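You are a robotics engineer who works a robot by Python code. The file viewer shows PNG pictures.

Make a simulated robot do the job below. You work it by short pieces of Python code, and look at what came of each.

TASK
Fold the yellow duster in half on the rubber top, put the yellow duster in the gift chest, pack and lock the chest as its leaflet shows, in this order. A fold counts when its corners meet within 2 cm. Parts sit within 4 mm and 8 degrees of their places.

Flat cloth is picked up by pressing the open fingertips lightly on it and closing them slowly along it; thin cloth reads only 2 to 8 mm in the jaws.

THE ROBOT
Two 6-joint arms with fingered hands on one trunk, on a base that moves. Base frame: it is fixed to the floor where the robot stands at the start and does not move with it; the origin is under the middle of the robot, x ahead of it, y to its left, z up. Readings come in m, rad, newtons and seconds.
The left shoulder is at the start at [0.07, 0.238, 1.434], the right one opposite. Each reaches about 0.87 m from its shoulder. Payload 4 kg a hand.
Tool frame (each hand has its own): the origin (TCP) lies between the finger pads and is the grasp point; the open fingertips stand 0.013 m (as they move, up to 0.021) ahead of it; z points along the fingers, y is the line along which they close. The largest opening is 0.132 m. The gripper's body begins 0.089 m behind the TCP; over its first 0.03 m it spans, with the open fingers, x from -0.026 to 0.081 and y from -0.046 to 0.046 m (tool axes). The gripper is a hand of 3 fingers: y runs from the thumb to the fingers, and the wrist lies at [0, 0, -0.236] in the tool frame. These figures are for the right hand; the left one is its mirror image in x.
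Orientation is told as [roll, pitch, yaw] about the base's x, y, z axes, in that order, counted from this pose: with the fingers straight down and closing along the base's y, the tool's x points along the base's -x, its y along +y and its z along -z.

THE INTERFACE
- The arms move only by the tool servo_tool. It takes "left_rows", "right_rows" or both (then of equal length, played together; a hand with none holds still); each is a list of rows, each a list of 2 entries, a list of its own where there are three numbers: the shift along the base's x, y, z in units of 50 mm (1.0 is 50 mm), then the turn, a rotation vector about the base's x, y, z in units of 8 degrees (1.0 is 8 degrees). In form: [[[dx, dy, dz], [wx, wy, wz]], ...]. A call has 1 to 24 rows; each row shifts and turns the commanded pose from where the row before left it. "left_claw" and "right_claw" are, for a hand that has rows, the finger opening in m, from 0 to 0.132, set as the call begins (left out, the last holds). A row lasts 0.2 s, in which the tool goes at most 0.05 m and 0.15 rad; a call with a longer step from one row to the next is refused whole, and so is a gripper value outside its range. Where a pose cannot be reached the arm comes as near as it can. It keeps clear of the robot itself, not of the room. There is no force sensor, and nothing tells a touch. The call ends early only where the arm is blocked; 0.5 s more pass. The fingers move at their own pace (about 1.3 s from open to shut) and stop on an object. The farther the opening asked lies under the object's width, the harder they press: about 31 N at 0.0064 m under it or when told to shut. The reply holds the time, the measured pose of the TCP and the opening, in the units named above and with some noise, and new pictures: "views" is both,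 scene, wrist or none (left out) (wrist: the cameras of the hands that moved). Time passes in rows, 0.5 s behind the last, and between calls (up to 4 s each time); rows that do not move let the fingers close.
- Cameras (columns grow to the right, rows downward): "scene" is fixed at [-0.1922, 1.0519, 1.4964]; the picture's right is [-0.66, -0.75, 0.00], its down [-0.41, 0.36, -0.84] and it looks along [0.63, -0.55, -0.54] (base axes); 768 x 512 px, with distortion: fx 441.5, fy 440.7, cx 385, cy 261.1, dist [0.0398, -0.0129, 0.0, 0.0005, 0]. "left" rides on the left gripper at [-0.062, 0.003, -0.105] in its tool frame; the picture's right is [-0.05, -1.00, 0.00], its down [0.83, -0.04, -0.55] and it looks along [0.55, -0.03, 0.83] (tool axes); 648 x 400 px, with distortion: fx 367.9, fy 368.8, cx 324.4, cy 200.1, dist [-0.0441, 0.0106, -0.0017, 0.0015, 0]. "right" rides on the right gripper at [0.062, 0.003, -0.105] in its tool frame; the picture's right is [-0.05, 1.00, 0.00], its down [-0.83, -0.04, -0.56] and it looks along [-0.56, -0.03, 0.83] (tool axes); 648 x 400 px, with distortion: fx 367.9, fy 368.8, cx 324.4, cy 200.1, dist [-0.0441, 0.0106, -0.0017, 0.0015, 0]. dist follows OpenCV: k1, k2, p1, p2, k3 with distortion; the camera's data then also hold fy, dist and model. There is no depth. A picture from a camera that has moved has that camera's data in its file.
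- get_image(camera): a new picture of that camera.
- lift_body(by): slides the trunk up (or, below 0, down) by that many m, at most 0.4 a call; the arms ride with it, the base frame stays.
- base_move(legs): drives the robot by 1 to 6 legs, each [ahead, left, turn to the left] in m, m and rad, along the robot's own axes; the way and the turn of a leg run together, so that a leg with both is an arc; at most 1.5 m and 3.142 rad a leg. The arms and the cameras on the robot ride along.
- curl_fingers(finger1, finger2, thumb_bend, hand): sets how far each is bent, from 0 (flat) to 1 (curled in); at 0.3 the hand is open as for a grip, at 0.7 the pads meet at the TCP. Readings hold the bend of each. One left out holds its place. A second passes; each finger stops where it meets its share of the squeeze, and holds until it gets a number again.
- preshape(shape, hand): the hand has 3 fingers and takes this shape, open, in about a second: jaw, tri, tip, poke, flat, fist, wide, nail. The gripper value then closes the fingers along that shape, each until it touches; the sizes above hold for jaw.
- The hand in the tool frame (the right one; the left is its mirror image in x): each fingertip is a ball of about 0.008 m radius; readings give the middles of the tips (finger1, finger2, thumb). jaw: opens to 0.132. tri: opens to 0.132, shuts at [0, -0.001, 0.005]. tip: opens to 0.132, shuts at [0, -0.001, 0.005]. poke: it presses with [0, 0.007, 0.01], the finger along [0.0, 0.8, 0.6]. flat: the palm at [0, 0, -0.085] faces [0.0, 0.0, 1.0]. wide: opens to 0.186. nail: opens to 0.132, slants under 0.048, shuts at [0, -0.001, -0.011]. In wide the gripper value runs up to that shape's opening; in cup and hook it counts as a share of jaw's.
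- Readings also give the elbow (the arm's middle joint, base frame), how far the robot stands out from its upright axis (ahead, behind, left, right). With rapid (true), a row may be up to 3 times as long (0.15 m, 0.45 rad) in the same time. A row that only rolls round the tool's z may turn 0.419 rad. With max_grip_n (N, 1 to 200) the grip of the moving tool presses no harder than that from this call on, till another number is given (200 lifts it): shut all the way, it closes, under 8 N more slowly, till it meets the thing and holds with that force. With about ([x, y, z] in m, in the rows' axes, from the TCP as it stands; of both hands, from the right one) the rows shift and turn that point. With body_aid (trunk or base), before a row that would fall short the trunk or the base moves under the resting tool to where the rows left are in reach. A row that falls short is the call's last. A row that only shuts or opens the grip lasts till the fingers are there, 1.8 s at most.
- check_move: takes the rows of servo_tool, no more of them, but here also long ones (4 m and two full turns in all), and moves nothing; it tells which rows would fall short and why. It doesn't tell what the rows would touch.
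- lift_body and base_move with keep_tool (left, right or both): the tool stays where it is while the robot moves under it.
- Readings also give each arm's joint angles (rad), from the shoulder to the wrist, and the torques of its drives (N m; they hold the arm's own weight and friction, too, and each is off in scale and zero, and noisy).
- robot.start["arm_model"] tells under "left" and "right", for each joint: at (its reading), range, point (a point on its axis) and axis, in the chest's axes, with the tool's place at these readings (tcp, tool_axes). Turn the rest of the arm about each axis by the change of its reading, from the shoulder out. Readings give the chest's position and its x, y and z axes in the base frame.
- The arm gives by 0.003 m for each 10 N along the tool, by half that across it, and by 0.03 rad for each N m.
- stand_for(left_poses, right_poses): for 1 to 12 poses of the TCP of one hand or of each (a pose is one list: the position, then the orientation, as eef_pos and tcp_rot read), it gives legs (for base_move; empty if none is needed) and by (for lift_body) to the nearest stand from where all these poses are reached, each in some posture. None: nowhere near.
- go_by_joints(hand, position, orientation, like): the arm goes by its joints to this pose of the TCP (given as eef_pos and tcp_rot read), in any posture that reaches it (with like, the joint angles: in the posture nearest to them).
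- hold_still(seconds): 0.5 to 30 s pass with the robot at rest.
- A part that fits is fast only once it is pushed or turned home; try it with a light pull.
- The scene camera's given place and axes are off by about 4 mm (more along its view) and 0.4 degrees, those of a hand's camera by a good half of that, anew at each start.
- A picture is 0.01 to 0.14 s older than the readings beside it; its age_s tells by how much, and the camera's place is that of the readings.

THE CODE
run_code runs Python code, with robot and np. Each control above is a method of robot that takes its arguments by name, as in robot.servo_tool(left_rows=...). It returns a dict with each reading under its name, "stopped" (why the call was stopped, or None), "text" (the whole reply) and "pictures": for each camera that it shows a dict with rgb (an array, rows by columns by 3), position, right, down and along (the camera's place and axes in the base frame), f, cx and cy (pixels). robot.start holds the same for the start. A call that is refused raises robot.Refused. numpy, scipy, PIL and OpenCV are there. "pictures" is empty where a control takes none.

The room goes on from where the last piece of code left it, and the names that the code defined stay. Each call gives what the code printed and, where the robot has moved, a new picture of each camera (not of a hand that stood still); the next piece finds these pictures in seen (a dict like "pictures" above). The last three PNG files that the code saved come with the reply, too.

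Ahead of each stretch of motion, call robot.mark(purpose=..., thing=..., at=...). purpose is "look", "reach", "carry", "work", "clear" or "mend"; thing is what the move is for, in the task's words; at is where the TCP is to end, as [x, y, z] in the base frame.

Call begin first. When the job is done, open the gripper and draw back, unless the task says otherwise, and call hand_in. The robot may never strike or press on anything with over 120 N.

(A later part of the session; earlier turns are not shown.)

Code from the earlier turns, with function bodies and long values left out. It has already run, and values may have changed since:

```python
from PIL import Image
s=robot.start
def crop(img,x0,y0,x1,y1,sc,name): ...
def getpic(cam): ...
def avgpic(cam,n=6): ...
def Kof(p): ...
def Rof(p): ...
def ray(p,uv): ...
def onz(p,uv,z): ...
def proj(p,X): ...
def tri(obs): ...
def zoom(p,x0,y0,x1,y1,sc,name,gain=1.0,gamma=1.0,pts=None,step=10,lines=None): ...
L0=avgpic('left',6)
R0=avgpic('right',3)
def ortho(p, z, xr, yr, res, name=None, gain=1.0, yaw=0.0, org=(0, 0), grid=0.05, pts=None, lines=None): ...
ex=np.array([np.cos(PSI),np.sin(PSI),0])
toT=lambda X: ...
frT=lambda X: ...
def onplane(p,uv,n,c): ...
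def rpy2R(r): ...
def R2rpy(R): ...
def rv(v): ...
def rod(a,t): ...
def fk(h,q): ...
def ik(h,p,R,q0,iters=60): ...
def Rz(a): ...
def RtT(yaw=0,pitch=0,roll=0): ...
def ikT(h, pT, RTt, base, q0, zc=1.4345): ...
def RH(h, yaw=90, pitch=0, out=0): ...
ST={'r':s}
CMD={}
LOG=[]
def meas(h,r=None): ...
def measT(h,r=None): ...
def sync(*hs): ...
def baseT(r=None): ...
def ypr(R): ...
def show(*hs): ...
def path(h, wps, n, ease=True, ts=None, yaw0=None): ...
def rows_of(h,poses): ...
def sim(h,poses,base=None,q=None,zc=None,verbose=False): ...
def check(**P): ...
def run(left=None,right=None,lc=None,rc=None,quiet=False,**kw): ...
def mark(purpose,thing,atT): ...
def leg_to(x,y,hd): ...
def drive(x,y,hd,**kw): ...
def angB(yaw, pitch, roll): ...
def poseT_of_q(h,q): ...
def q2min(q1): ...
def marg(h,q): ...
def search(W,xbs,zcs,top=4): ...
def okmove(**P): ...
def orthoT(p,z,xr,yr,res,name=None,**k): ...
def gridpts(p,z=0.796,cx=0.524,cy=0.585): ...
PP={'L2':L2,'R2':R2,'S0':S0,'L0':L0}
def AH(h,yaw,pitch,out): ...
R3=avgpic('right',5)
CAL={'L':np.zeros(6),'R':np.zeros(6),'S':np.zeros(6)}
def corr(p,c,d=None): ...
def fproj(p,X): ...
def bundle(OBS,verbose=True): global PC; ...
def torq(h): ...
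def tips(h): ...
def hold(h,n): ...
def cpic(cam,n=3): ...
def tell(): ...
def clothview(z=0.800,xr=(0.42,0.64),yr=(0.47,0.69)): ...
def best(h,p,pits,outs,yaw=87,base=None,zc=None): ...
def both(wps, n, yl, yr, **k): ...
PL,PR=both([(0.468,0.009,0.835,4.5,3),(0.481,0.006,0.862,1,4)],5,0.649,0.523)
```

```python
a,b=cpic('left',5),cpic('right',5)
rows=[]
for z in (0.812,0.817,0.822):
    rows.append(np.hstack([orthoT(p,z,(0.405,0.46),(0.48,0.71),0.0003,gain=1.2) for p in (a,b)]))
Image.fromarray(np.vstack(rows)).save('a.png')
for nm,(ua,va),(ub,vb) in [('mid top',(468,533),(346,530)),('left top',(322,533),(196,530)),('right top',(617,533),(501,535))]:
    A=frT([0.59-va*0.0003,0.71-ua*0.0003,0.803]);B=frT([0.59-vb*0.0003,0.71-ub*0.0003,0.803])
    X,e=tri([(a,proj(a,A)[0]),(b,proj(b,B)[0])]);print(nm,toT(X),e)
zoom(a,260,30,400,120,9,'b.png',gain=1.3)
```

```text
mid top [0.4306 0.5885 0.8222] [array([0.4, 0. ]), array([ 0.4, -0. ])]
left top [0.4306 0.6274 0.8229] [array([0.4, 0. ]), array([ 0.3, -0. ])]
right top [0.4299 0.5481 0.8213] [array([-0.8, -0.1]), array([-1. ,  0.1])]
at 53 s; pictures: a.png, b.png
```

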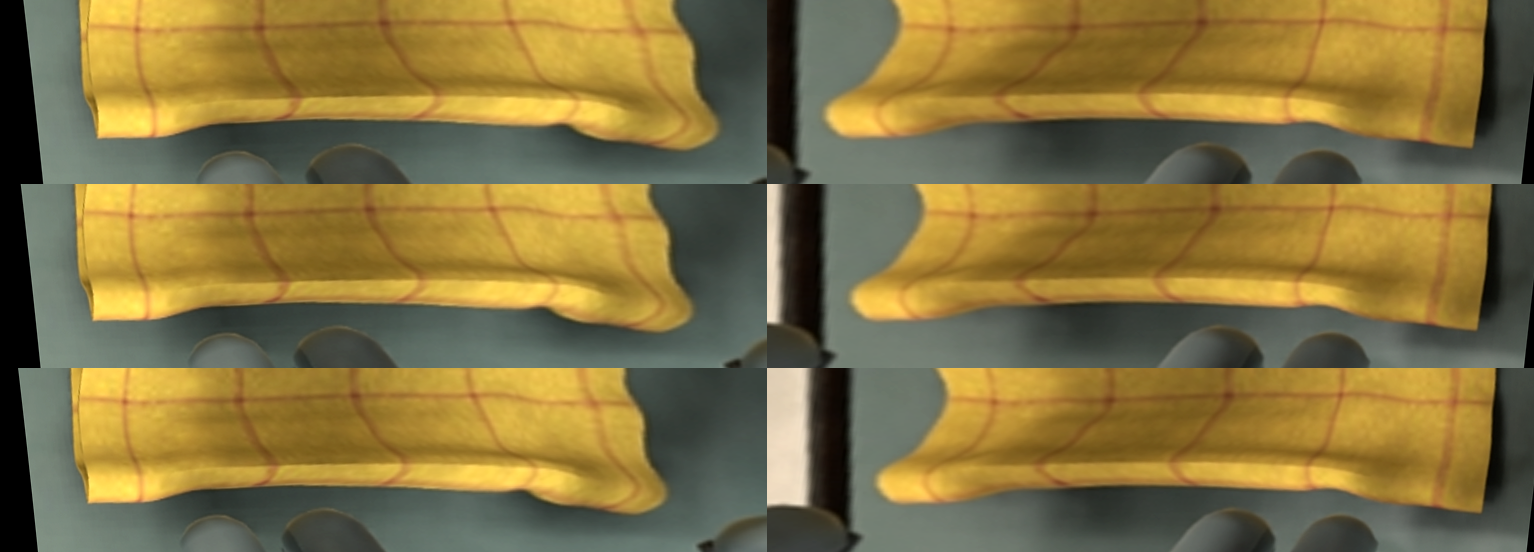

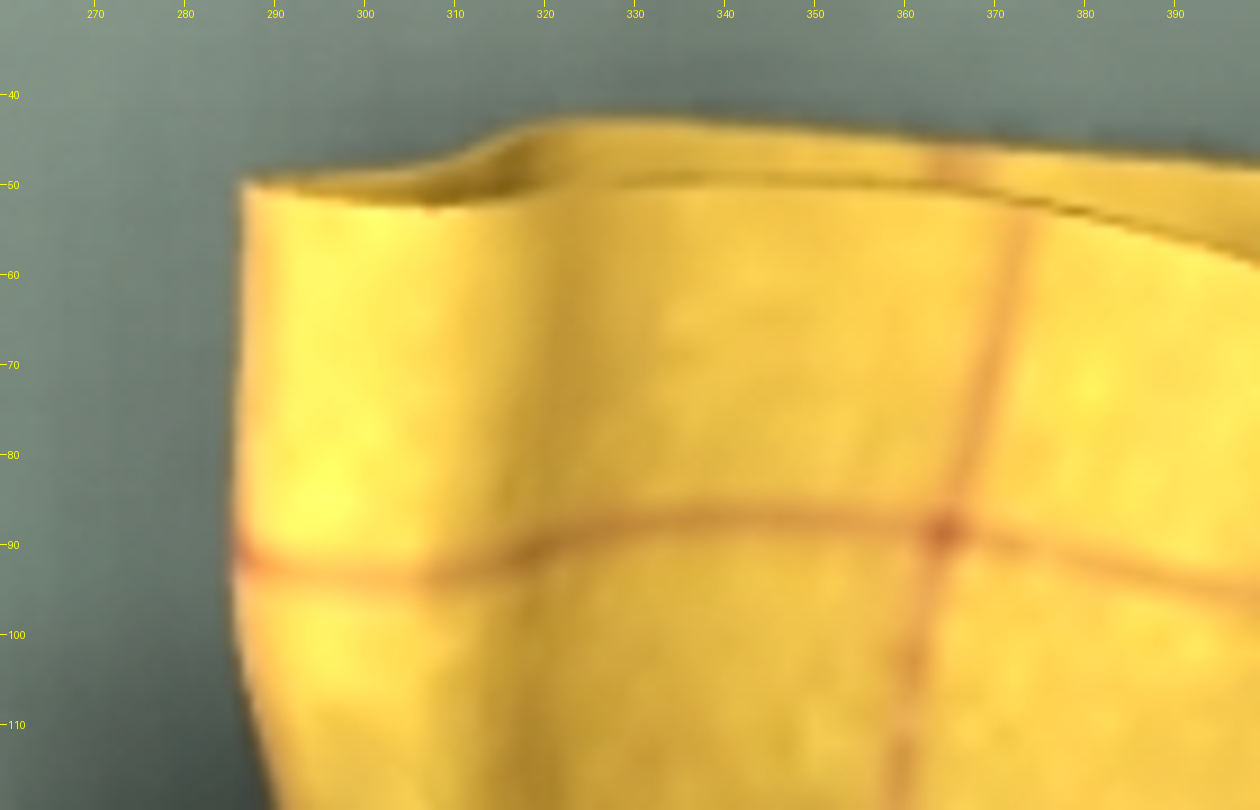

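```python
def curl(h,**k):
    r=robot.curl_fingers(hand=h,**k);ST['r']=r;LOG.append(r);return r
mark('reach','yellow duster',(0.437,0.592,0.815))
for h in ('left','right'):
    curl(h,finger1=0.55,finger2=0.55,thumb_bend=0.665)
show();tell()
```

```text
t 54.4 stopped None base [-0.1895  0.5922 -0.0718] zc 1.2684
left T [0.4374 0.6562 0.8627] err [0.4 0.2 0. ] ypr [93.   0.8 -4. ] gap 0.0343 q [ 0.827 -0.293  0.869 -0.127 -1.712 -2.889]
right T [0.4369 0.5278 0.8634] err [ 0.4 -0.1  0. ] ypr [86.8  1.1  4.1] gap 0.0349 q [ 0.827 -0.288  0.869 -0.12  -1.716 -2.889]
left [17.66 -4.25  5.3   0.04  0.    0.05] [0.55, 0.55, 0.66] [[-0.0123, 0.032, 0.0046], [0.012, 0.033, 0.005], [-0.0001, -0.0153, 0.0039]] 
 [[0.4048 0.6665 0.8578]
 [0.4051 0.6422 0.8591]
 [0.4526 0.6569 0.8585]]
right [15.49 -4.43  5.97 -0.21  0.23 -0.18] [0.55, 0.55, 0.66] [[0.0122, 0.0329, 0.0046], [-0.0117, 0.0335, 0.005], [0.0002, -0.0158, 0.004]] 
 [[0.4033 0.5179 0.8587]
 [0.4041 0.5417 0.86  ]
 [0.4526 0.527  0.859 ]]
at 54 s; pictures: scene
```

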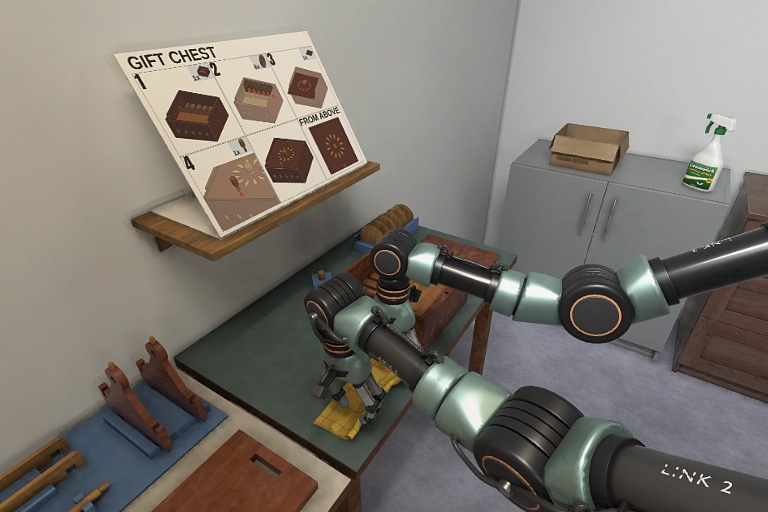

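```python
PL,PR=both([(0.435,0.0,0.815,-0.5,2.0)],7,0.655,0.529)
if okmove(left=PL,right=PR):
    run(left=PL,right=PR);tell()
    for h in ('left','right'): curl(h,finger1=0.76,finger2=0.76)
    show();tell()
    clothview(0.803,(0.37,0.59),(0.48,0.71))
```

```text
left model: margin (0.023, 6) err 0.0000 q end [ 0.83 -0.29  0.71 -0.16 -1.54 -2.87]
right model: margin (0.028, 6) err 0.0000 q end [ 0.83 -0.29  0.71 -0.16 -1.55 -2.87]
t 56.3 stopped None base [-0.1895  0.5922 -0.0718] zc 1.2699
left T [0.435  0.655  0.8158] err [-0.  -0.   0.8] ypr [93.  -0.6 -2.4] gap 0.0345 q [ 0.798 -0.298  0.768 -0.169 -1.566 -2.876]
right T [0.4365 0.5296 0.8141] err [ 1.5  0.6 -0.9] ypr [87.  -0.3  1.9] gap 0.0344 q [ 0.803 -0.295  0.759 -0.171 -1.566 -2.878]
left [17.07 -4.03  4.64  0.08  0.07  0.06] [0.55, 0.55, 0.66] [[-0.0123, 0.032, 0.0046], [0.012, 0.033, 0.005], [-0.0001, -0.0153, 0.0039]] 
 [[0.4024 0.6654 0.8104]
 [0.4027 0.6411 0.811 ]
 [0.4503 0.6557 0.812 ]]
right [13.82 -4.21  5.41 -0.32  0.19 -0.13] [0.55, 0.55, 0.66] [[0.0122, 0.0329, 0.0046], [-0.0117, 0.0335, 0.005], [0.0, -0.0155, 0.0041]] 
 [[0.403  0.5193 0.809 ]
 [0.4037 0.5432 0.8094]
 [0.452  0.5289 0.8101]]
t 58.5 stopped None base [-0.1895  0.5922 -0.0718] zc 1.2697
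left T [0.4337 0.6545 0.8164] err [-1.3 -0.5  1.4] ypr [93.  -0.2 -1.7] gap 0.028 q [ 0.806 -0.3    0.754 -0.176 -1.571 -2.871]
right T [0.4355 0.5284 0.8151] err [ 0.5 -0.6  0.1] ypr [86.9 -0.5  2. ] gap 0.0149 q [ 0.806 -0.293  0.75  -0.169 -1.56  -2.876]
left [15.75 -3.62  4.96 -0.16  0.93 -0.03] [0.59, 0.76, 0.66] [[-0.0115, 0.0252, 0.0072], [0.0119, -0.0022, -0.0029], [-0.0001, -0.0153, 0.0039]] 
 [[0.408  0.6645 0.8088]
 [0.4365 0.6428 0.8197]
 [0.449  0.6553 0.8125]]
right [14.05 -4.22  5.9  -0.36  0.29 -0.21] [0.68, 0.75, 0.66] [[0.0122, 0.0127, 0.0021], [-0.0111, 0.0, -0.0004], [-0.0004, -0.0141, 0.0028]] 
 [[0.4222 0.517  0.8125]
 [0.4361 0.5395 0.8159]
 [0.4497 0.5282 0.8124]]
at 59 s; pictures: scene, right, left, a.png
```

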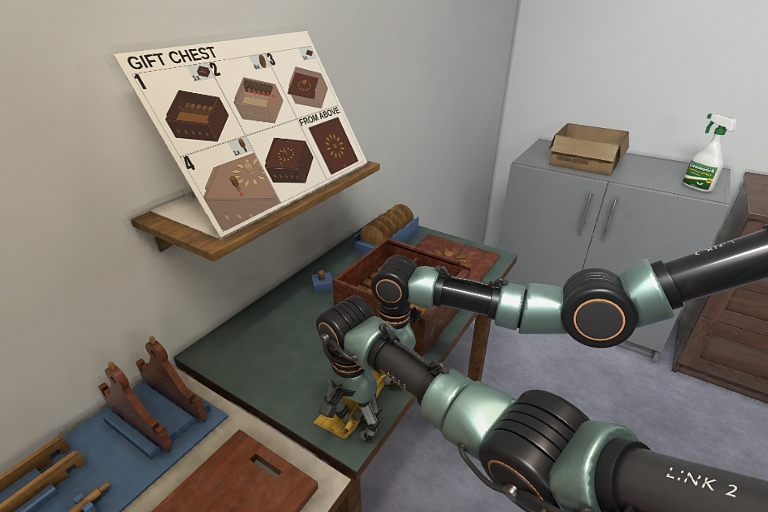

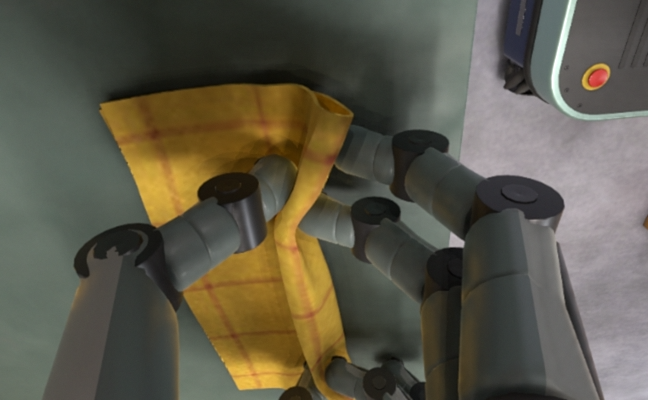

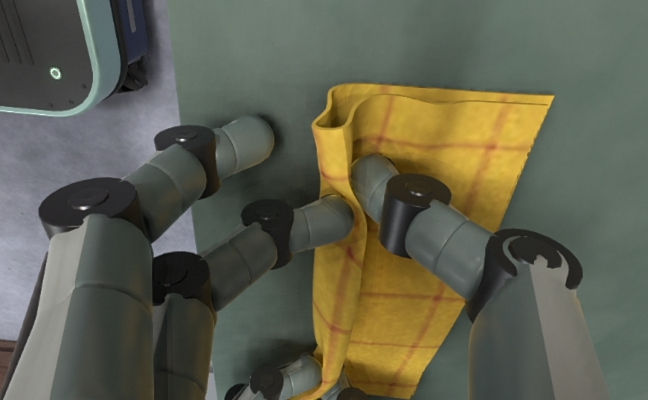

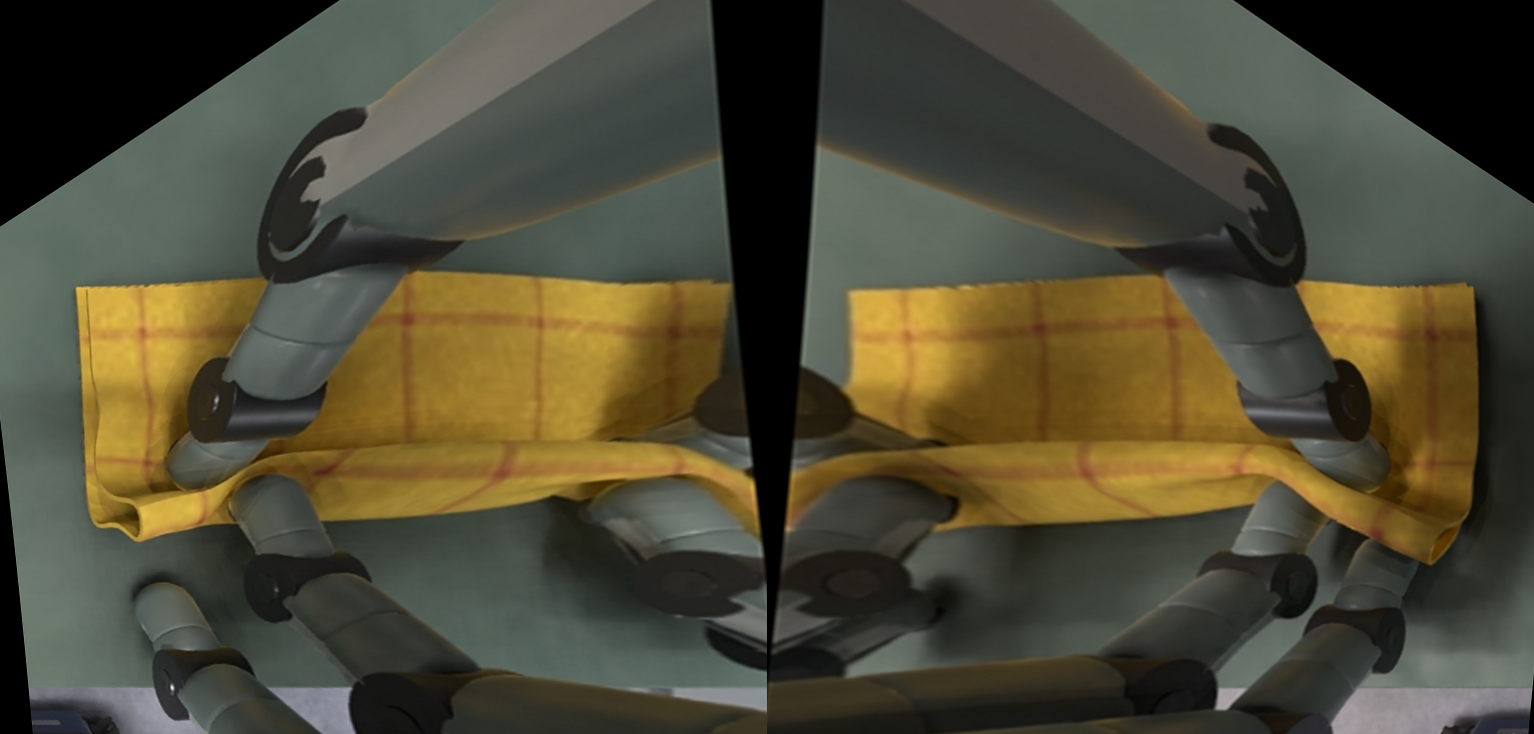

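```python
PL,PR=both([(0.437,0.0,0.817,0.5,1.0)],1,0.655,0.529)
run(left=PL*4,right=PR*4,lc=0.0,rc=0.0,max_grip_n=22);tell()
clothview(0.803,(0.37,0.59),(0.48,0.71));
```

```text
left model: margin (0.05, 0) err 0.0000 q end [ 0.88 -0.29  0.62 -0.17 -1.53 -2.85]
right model: margin (0.055, 0) err 0.0000 q end [ 0.87 -0.29  0.63 -0.17 -1.53 -2.86]
t 59.9 stopped None base [-0.1895  0.5923 -0.0718] zc 1.2703
left T [0.438  0.6552 0.8177] err [1.  0.2 0.7] ypr [93.1  0.4 -1.1] gap 0.0002 q [ 0.843 -0.3    0.693 -0.18  -1.559 -2.857]
right T [0.4372 0.53   0.8166] err [ 0.2  1.  -0.4] ypr [87.   0.5  1. ] gap 0.0 q [ 0.838 -0.297  0.702 -0.176 -1.562 -2.866]
left [17.01 -4.18  4.97 -0.17  0.05  0.02] [0.7, 0.71, 0.7] [[-0.0114, 0.0057, 0.0057], [0.0121, 0.0037, 0.0069], [0.0005, -0.0091, 0.0056]] 
 [[0.4316 0.6661 0.8118]
 [0.4349 0.6428 0.811 ]
 [0.447  0.6551 0.812 ]]
right [14.7  -3.93  5.35 -0.34  0.24 -0.12] [0.71, 0.71, 0.7] [[0.0121, 0.004, 0.0052], [-0.0123, 0.0046, 0.0068], [0.0006, -0.0092, 0.0049]] 
 [[0.4326 0.5182 0.8112]
 [0.4332 0.5427 0.8101]
 [0.4463 0.529  0.8116]]
at 61 s; pictures: scene, right, left, a.png
```

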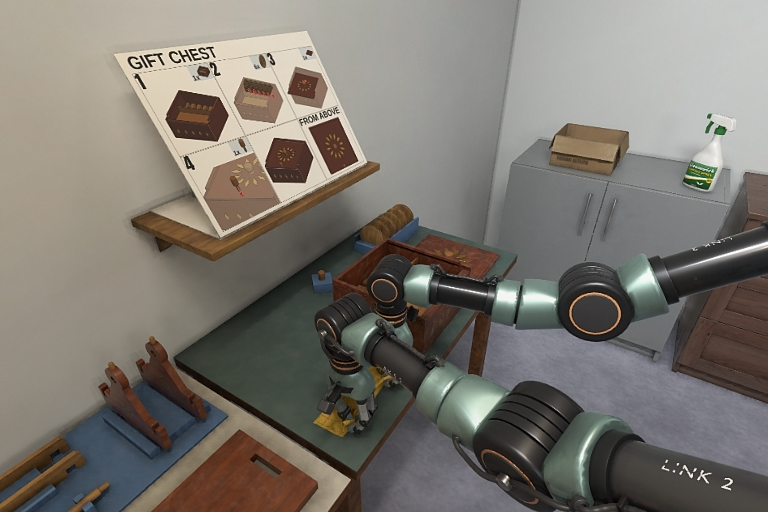

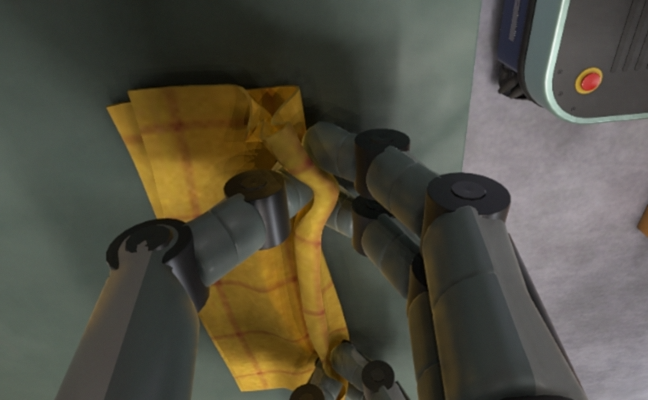

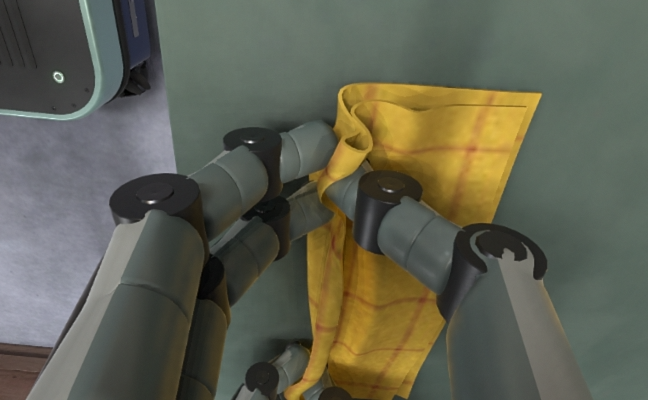

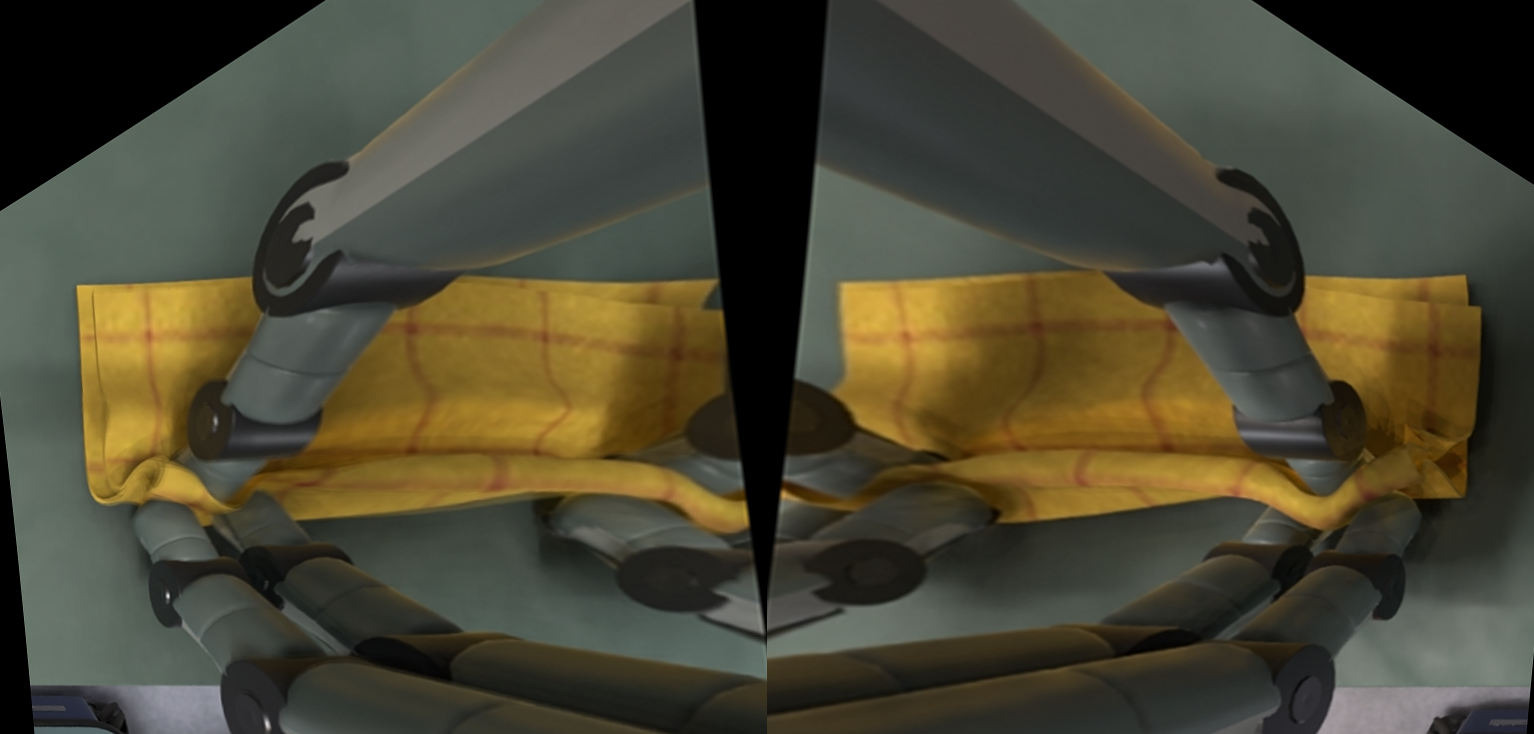

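```python
def line_x(p1,uvs1,p2,uvs2):
    # a line along y' seen in two pictures -> (x',z)
    A=[];b=[]
    for p,uvs in ((p1,uvs1),(p2,uvs2)):
        o=toT(p['position'])
        for uv in uvs:
            d=toT(ray(p,uv));n=np.array([d[2],-d[0]]);n/=np.linalg.norm(n);A.append(n);b.append(n@o[[0,2]])
    return np.linalg.lstsq(np.array(A),np.array(b),rcond=None)[0]
print('divider foot',line_x(PC['R2'],[(100,94.5),(180,99.5),(20,89)],PC['L0'],[(262,9),(245,13.5)]), line_x(PC['R2'],[(100,94.5),(180,99.5)],PC['S0'],[(417.5,267),(385,297)]))
print('divider top front',line_x(PC['R2'],[(100,130),(200,135.3),(20,126)],PC['S0'],[(417,258),(380,294.5)]))
print('divider top back',line_x(PC['R2'],[(110,138.3),(210,143)],PC['S0'],[(415.5,257.3),(378,293.5)]))
for uv in [(270,147),(488,103),(273,163),(490,119.5)]: print('front wall top',toT(onz(PC['L0'],uv,0.8957)))
for uv in [(274,131),(475,90.5)]: print('floor front',toT(onplane(PC['L0'],uv,ex,0.436)))
PL,PR=both([(0.437,0.0,0.86,2,3),(0.425,0.0,0.945,2,12)],10,0.655,0.529)
if okmove(left=PL,right=PR):
    mark('carry','yellow duster',(0.53,0.3115,0.877))
    run(left=PL,right=PR);tell()
```

```text
divider foot [0.5537 0.8599] [0.5668 0.8445]
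divider top front [0.5523 0.8905]
divider top back [0.5565 0.8922]
front wall top [0.4353 0.4178 0.8957]
front wall top [0.4334 0.2043 0.8957]
front wall top [0.4174 0.4203 0.8957]
front wall top [0.4162 0.2021 0.8957]
floor front [0.436  0.4181 0.8568]
floor front [0.436  0.2059 0.8645]
left model: margin (0.051, 0) err 0.0000 q end [ 0.84 -0.26  1.09  0.05 -1.94 -2.87]
right model: margin (0.056, 0) err 0.0000 q end [ 0.84 -0.26  1.09  0.05 -1.95 -2.88]
t 63.2 stopped None base [-0.1895  0.5922 -0.0718] zc 1.2703
left T [0.4257 0.6537 0.9456] err [ 0.7 -1.3  0.6] ypr [ 92.8   2.  -11.8] gap 0.0002 q [ 0.829 -0.269  1.131  0.03  -1.965 -2.878]
right T [0.425  0.5286 0.9431] err [-0.  -0.4 -1.9] ypr [87.1  1.8 11.9] gap 0.0 q [ 0.824 -0.262  1.131  0.038 -1.96  -2.88 ]
left [17.98 -3.05  5.    0.11  0.01  0.01] [0.71, 0.72, 0.7] [[-0.0116, 0.0039, 0.0047], [0.0117, 0.0038, 0.0057], [-0.0004, -0.0065, 0.0047]] 
 [[0.421  0.6639 0.9388]
 [0.4223 0.6409 0.9426]
 [0.432  0.6534 0.9406]]
right [15.65 -3.4   5.72 -0.12  0.27 -0.22] [0.71, 0.71, 0.7] [[0.0124, 0.0041, 0.0052], [-0.012, 0.003, 0.0052], [0.0003, -0.0081, 0.005]] 
 [[0.42   0.5178 0.9356]
 [0.4225 0.5416 0.9406]
 [0.4329 0.529  0.9378]]
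at 63 s; pictures: scene, right, left
```

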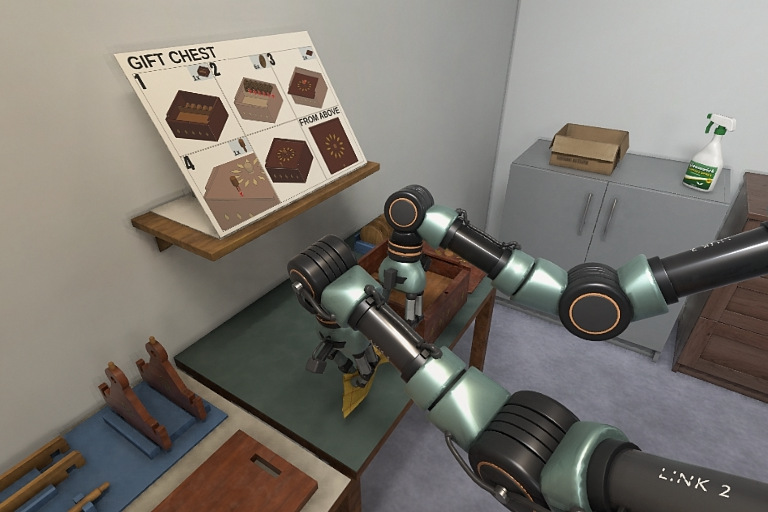

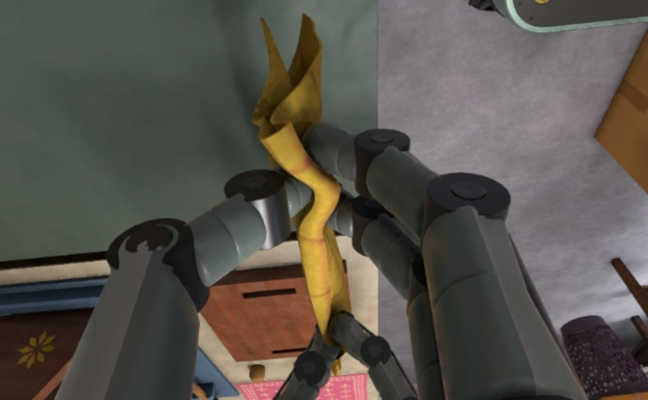

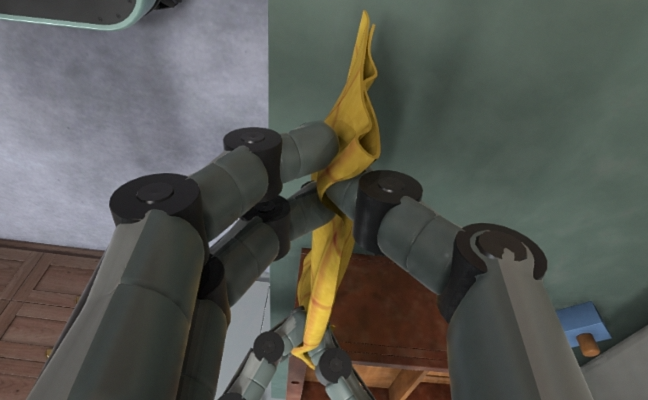

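```python
def toolcam(h):
    sg=1 if h=='right' else -1
    p=dict(R0 if h=='right' else L0);pos,R=meas(h,s)
    p=corr(p,CAL[h[0].upper()])
    p['position']=R.T@(p['position']-pos)
    for k in ('right','down','along'): p[k]=R.T@p[k]
    return p
TC={h:toolcam(h) for h in ('left','right')}
print(TC['right']['position'],TC['right']['along'])
zoom(R3,20,100,620,400,2.5,'a.png',gain=2.0,step=20,pts=proj(TC['right'],[[0.0122,0.0267,0.005],[-0.0123,0.0263,0.0045],[0.0,-0.0274,0.004]]))
X1=np.array([1.,0,0])
for n,uv,x in [('th j1',(195,187),0.011),('th j2',(85,258),0.013),('f1 j1',(455,139),0.022),('f1 j2',(545,197),0.023),('f2 j1',(437,208),-0.002)]:
    print('gap 36',n,onplane(TC['right'],uv,X1,x))
for n,uv,x in [('th j1',(254,181),0.011),('th j2',(148,242),0.013),('f1 j1',(382,138),0.022),('f1 j2',(467,192),0.023)]:
    print('gap 0',n,onplane(TC['right'],uv,X1,x))
for n,uv,x in [('th j1',(80,198),0.011),('th j2',(55,264),0.013),('f1 j1',(567,145),0.022),('f1 j2',(597,209),0.023)]:
    print('gap 132',n,onplane(TC['right'],uv,X1,x))
```

```text
[ 0.0649  0.0059 -0.1077] [-0.5534 -0.0271  0.8324]
gap 36 th j1 [ 0.011  -0.0345 -0.0168]
gap 36 th j2 [ 0.013  -0.0496 -0.0486]
gap 36 f1 j1 [ 0.022   0.0392 -0.0163]
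gap 36 f1 j2 [ 0.023   0.0479 -0.0472]
gap 36 f2 j1 [-0.002   0.0376 -0.0143]
gap 0 th j1 [ 0.011  -0.0174 -0.0149]
gap 0 th j2 [ 0.013  -0.0371 -0.0438]
gap 0 f1 j1 [ 0.022   0.0198 -0.0135]
gap 0 f1 j2 [ 0.023   0.0333 -0.0441]
gap 132 th j1 [ 0.011 -0.068 -0.02 ]
gap 132 th j2 [ 0.013  -0.0556 -0.0502]
gap 132 f1 j1 [ 0.022   0.066  -0.0228]
gap 132 f1 j2 [ 0.023   0.0555 -0.0519]
at 63 s; pictures: a.png
```

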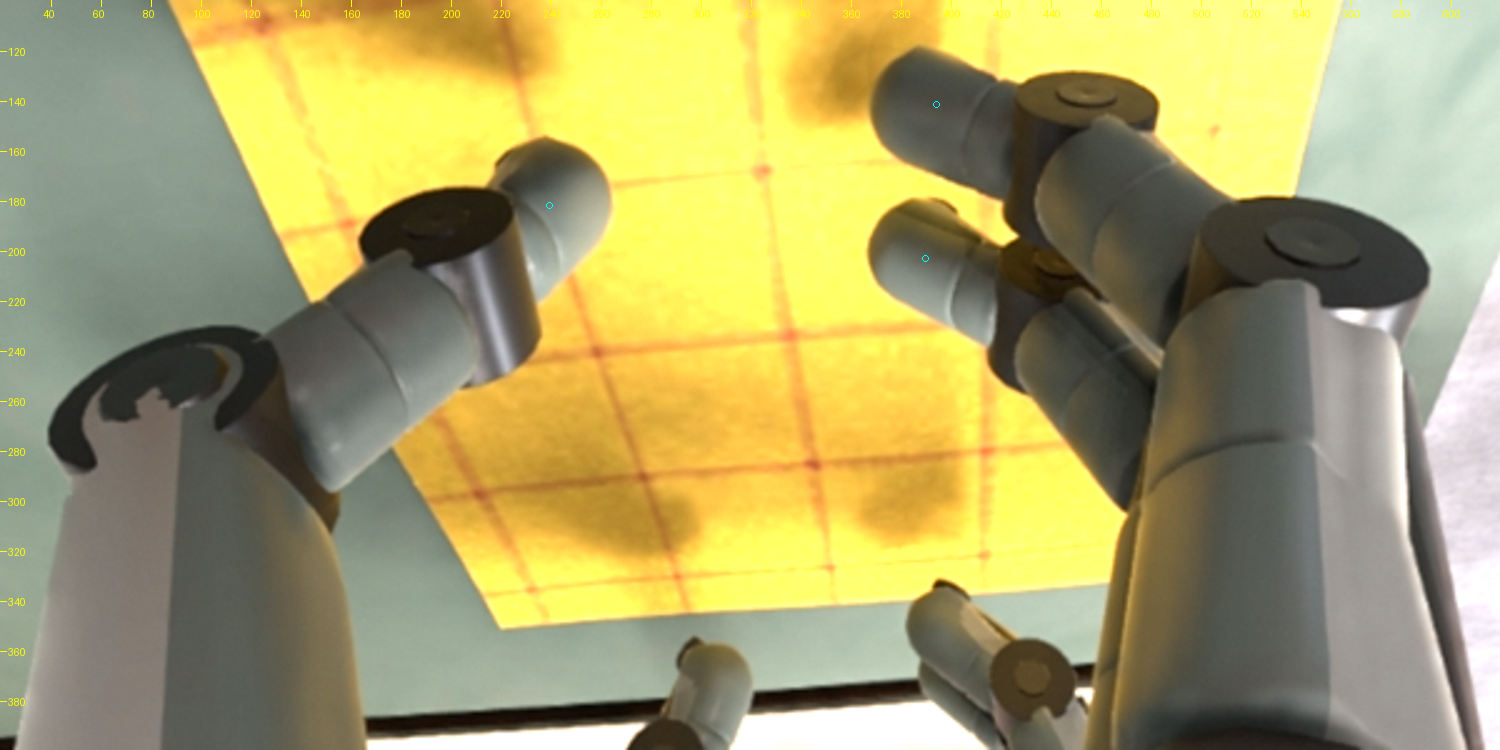

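```python
mark('carry','yellow duster',(0.513,0.3115,0.877))
r=robot.base_move(legs=[[-0.04,-0.055,0.0],[0.0,-0.222,0.0]]);ST['r']=r;sync();show()
```

```text
t 66.6 stopped None base [-0.229   0.3137  0.1574] zc 1.2693
left T [0.3856 0.3791 0.9451] err [0. 0. 0.] ypr [ 92.8   2.  -12. ] gap 0.0002 q [ 0.831 -0.267  1.126  0.037 -1.963 -2.876]
right T [0.3864 0.2542 0.9435] err [0. 0. 0.] ypr [87.1  1.8 12. ] gap 0.0 q [ 0.824 -0.26   1.131  0.038 -1.96  -2.88 ]
at 67 s; pictures: scene, right, left
```

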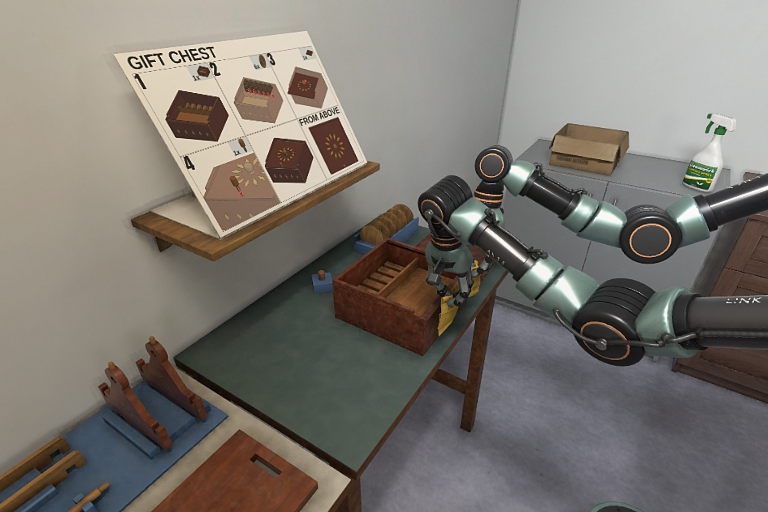

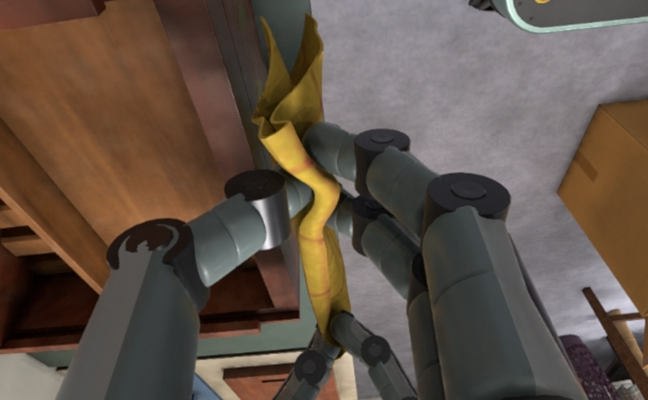

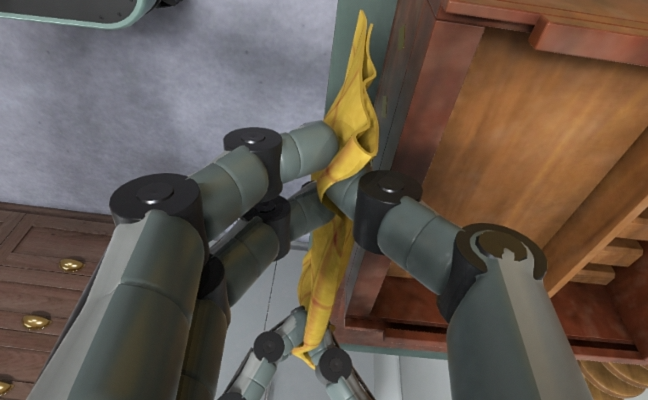

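```python
PP['L5']=avgpic('left',5);PP['R5']=avgpic('right',5)
drive(-0.163,0.309,0)
yl=CMD['left'][0][1];yr=CMD['right'][0][1];dy=0.312-(yl+yr)/2;print(dy)
PL,PR=both([(0.472,dy,0.922,-2,9),(0.494,dy,0.90,-7,6),(0.514,dy,0.879,-12,4)],10,yl,yr)
if okmove(left=PL,right=PR):
    run(left=PL,right=PR);tell()
    clothview(0.86,(0.40,0.60),(0.19,0.43))
```

```text
t 75.0 stopped None base [-0.159   0.3116  0.0428] zc 1.2696
left T [0.4514 0.3733 0.9453] err [0. 0. 0.] ypr [ 92.8   2.1 -12. ] gap 0.0002 q [ 0.829 -0.267  1.131  0.035 -1.965 -2.876]
right T [0.4529 0.248  0.9433] err [0. 0. 0.] ypr [87.   1.7 11.9] gap 0.0 q [ 0.824 -0.262  1.134  0.038 -1.962 -2.88 ]
0.0013434243742392327
left model: margin (0.006, 9) err 0.0000 q end [ 0.82 -0.3   0.9  -0.17 -1.52 -2.91]
right model: margin (0.014, 9) err 0.0000 q end [ 0.82 -0.3   0.91 -0.17 -1.53 -2.91]
t 77.9 stopped None base [-0.1591  0.3116  0.0428] zc 1.2696
left T [0.5156 0.3749 0.8786] err [ 1.6  0.2 -0.4] ypr [ 92.9 -12.   -4.1] gap 0.0002 q [ 0.82  -0.3    0.915 -0.175 -1.532 -2.911]
right T [0.5145 0.2502 0.8785] err [ 0.5  0.9 -0.5] ypr [ 87.2 -12.1   4.1] gap 0.0 q [ 0.81  -0.3    0.932 -0.176 -1.538 -2.915]
left [17.27 -3.94  5.8  -0.32  0.07  0.01] [0.72, 0.72, 0.7] [[-0.0116, 0.0039, 0.0047], [0.0117, 0.0038, 0.0057], [-0.0004, -0.0065, 0.0047]] 
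 [[0.5124 0.3859 0.8723]
 [0.5135 0.3626 0.8732]
 [0.5229 0.3753 0.8753]]
right [15.48 -4.43  6.51 -0.55  0.47 -0.24] [0.71, 0.71, 0.7] [[0.0124, 0.0041, 0.0052], [-0.012, 0.003, 0.0052], [0.0003, -0.0081, 0.005]] 
 [[0.5112 0.2384 0.8716]
 [0.513  0.2627 0.8738]
 [0.5234 0.2498 0.8753]]
at 79 s; pictures: scene, right, left, a.png
```

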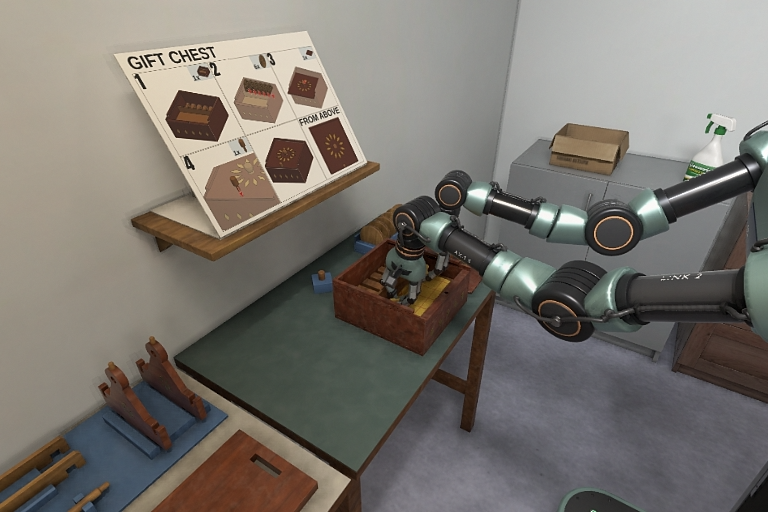

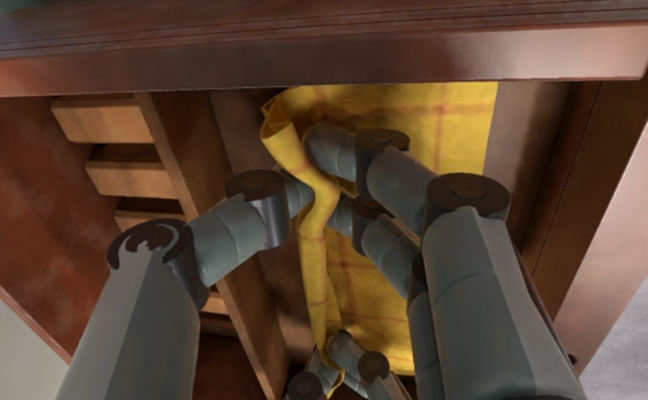

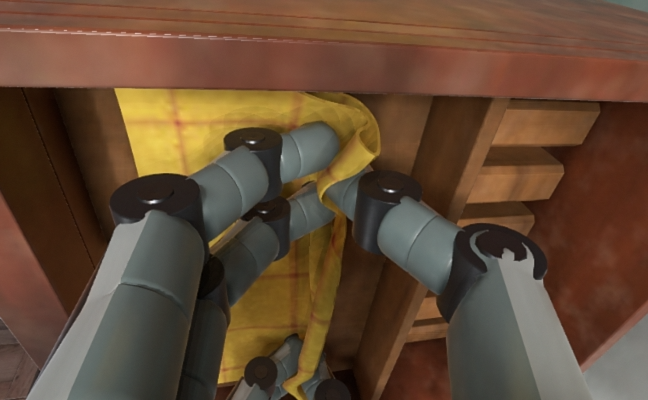

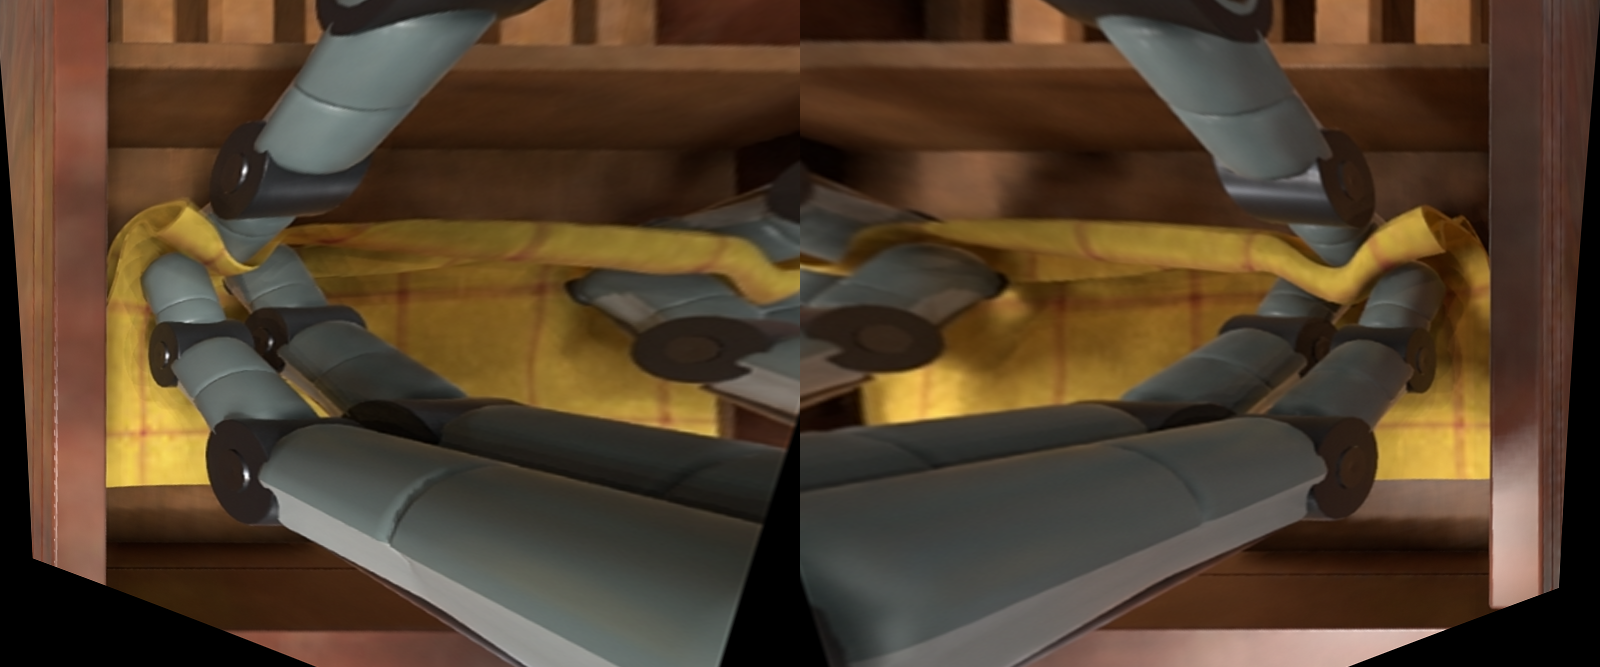

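```python
yl=CMD['left'][0][1];yr=CMD['right'][0][1]
mark('clear','yellow duster',(0.52,0.3115,0.95))
PL,PR=both([(0.520,0,0.881,-13,5)],2,yl,yr)
if okmove(left=PL,right=PR):
    run(left=PL,right=PR,lc=0.02,rc=0.02)
    PL=path('left',[((0.526,yl+0.002,0.905),AH('left',87,-13,7)),((0.515,yl+0.02,0.96),AH('left',80,-12,11))],7)
    PR=path('right',[((0.526,yr-0.002,0.905),AH('right',87,-13,7)),((0.515,yr-0.02,0.96),AH('right',80,-12,11))],7)
    sim('left',PL);sim('right',PR)
    if okmove(left=PL,right=PR): run(left=PL,right=PR)
    clothview(0.862,(0.40,0.60),(0.19,0.43))
```

```text
left model: margin (0.016, 0) err 0.0000 q end [ 0.83 -0.29  0.89 -0.15 -1.5  -2.91]
right model: margin (0.025, 0) err 0.0000 q end [ 0.83 -0.29  0.9  -0.15 -1.51 -2.92]
t 81.0 stopped None base [-0.1591  0.3116  0.0428] zc 1.2696
left T [0.5213 0.3744 0.8799] err [ 1.3 -0.3 -1.1] ypr [ 93.2 -13.   -5. ] gap 0.0211 q [ 0.827 -0.291  0.908 -0.154 -1.513 -2.913]
right T [0.5199 0.249  0.8805] err [-0.1 -0.4 -0.5] ypr [ 86.8 -12.7   5. ] gap 0.0215 q [ 0.826 -0.291  0.909 -0.154 -1.513 -2.915]
left model: margin (0.047, 0) err 0.0000 q end [ 0.86 -0.23  1.1   0.01 -1.74 -2.83]
right model: margin (0.055, 0) err 0.0000 q end [ 0.86 -0.22  1.11  0.01 -1.75 -2.83]
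t 82.8 stopped None base [-0.1591  0.3116  0.0428] zc 1.2696
left T [0.5159 0.3953 0.9604] err [0.9 0.6 0.4] ypr [100.2 -12.  -11.2] gap 0.0211 q [ 0.86  -0.227  1.117  0.014 -1.751 -2.824]
right T [0.5153 0.2314 0.9598] err [ 0.3  2.1 -0.2] ypr [ 79.8 -12.2  11.1] gap 0.0215 q [ 0.86  -0.229  1.119  0.009 -1.749 -2.829]
at 83 s; pictures: scene, right, left, a.png
```

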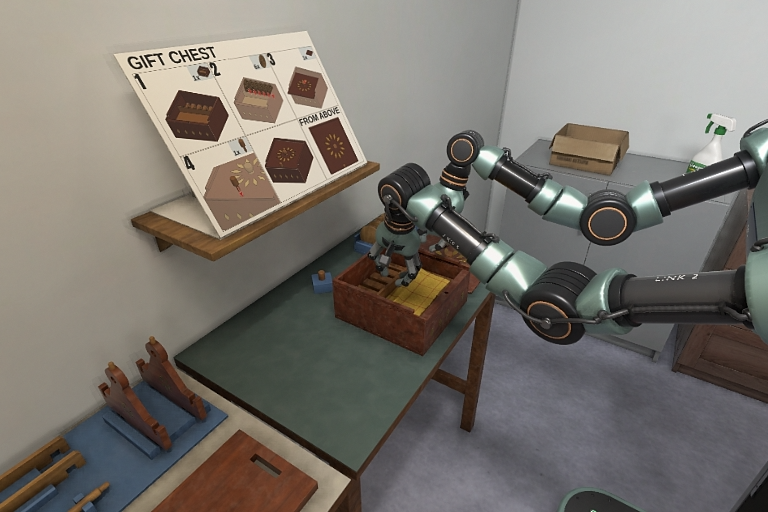

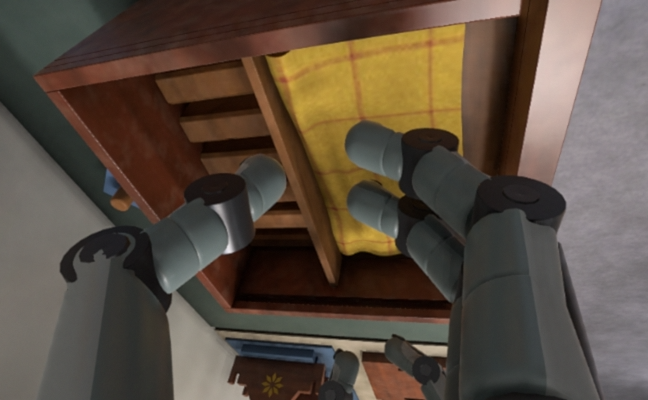

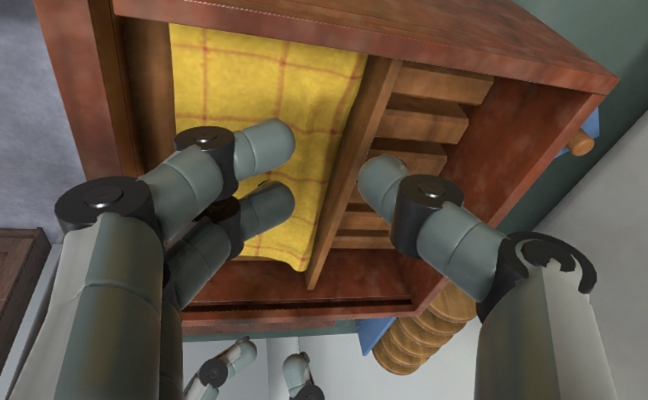

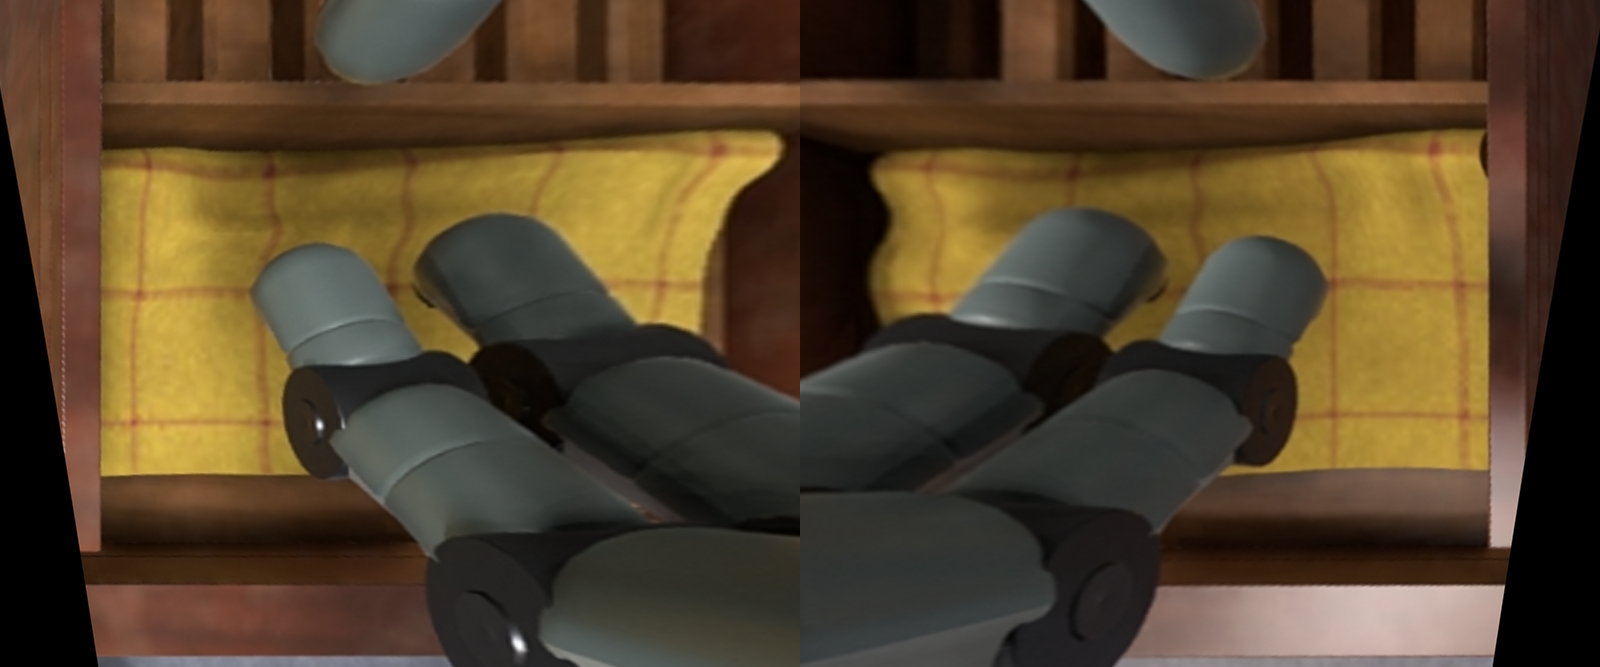

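```python
PP['L6']=avgpic('left',6);PP['R6']=avgpic('right',6);PP['S6']=avgpic('scene',8)
zoom(PP['L6'],200,200,420,335,6,'a.png',gain=2.0,step=20)
zoom(PP['R6'],230,15,480,130,5.5,'b.png',gain=1.8,step=20)
zoom(PP['S6'],375,255,470,325,13,'c.png',gain=1.6)
a,b=corr(PP['L6'],CAL['L']),corr(PP['R6'],CAL['R'])
for nm,(ua,va),(ub,vb) in [('c-right',(719,150),(635,148)),('c-left',(148,166),(132,166)),('c-2',(270,173),(274,173))]:
    A=frT([0.60-va*0.0003,0.43-ua*0.0003,0.862]);B=frT([0.60-vb*0.0003,0.43-ub*0.0003,0.862])
    X,e=tri([(a,proj(a,A)[0]),(b,proj(b,B)[0])]);print(nm,toT(X),e)
```

```text
c-right [0.5501 0.233  0.875 ] [array([0.2, 0.1]), array([ 0.2, -0.1])]
c-left [0.5492 0.3869 0.8647] [array([-0., -0.]), array([-0.,  0.])]
c-2 [0.5483 0.3485 0.8613] [array([0., 0.]), array([ 0., -0.])]
at 83 s; pictures: a.png, b.png, c.png
```

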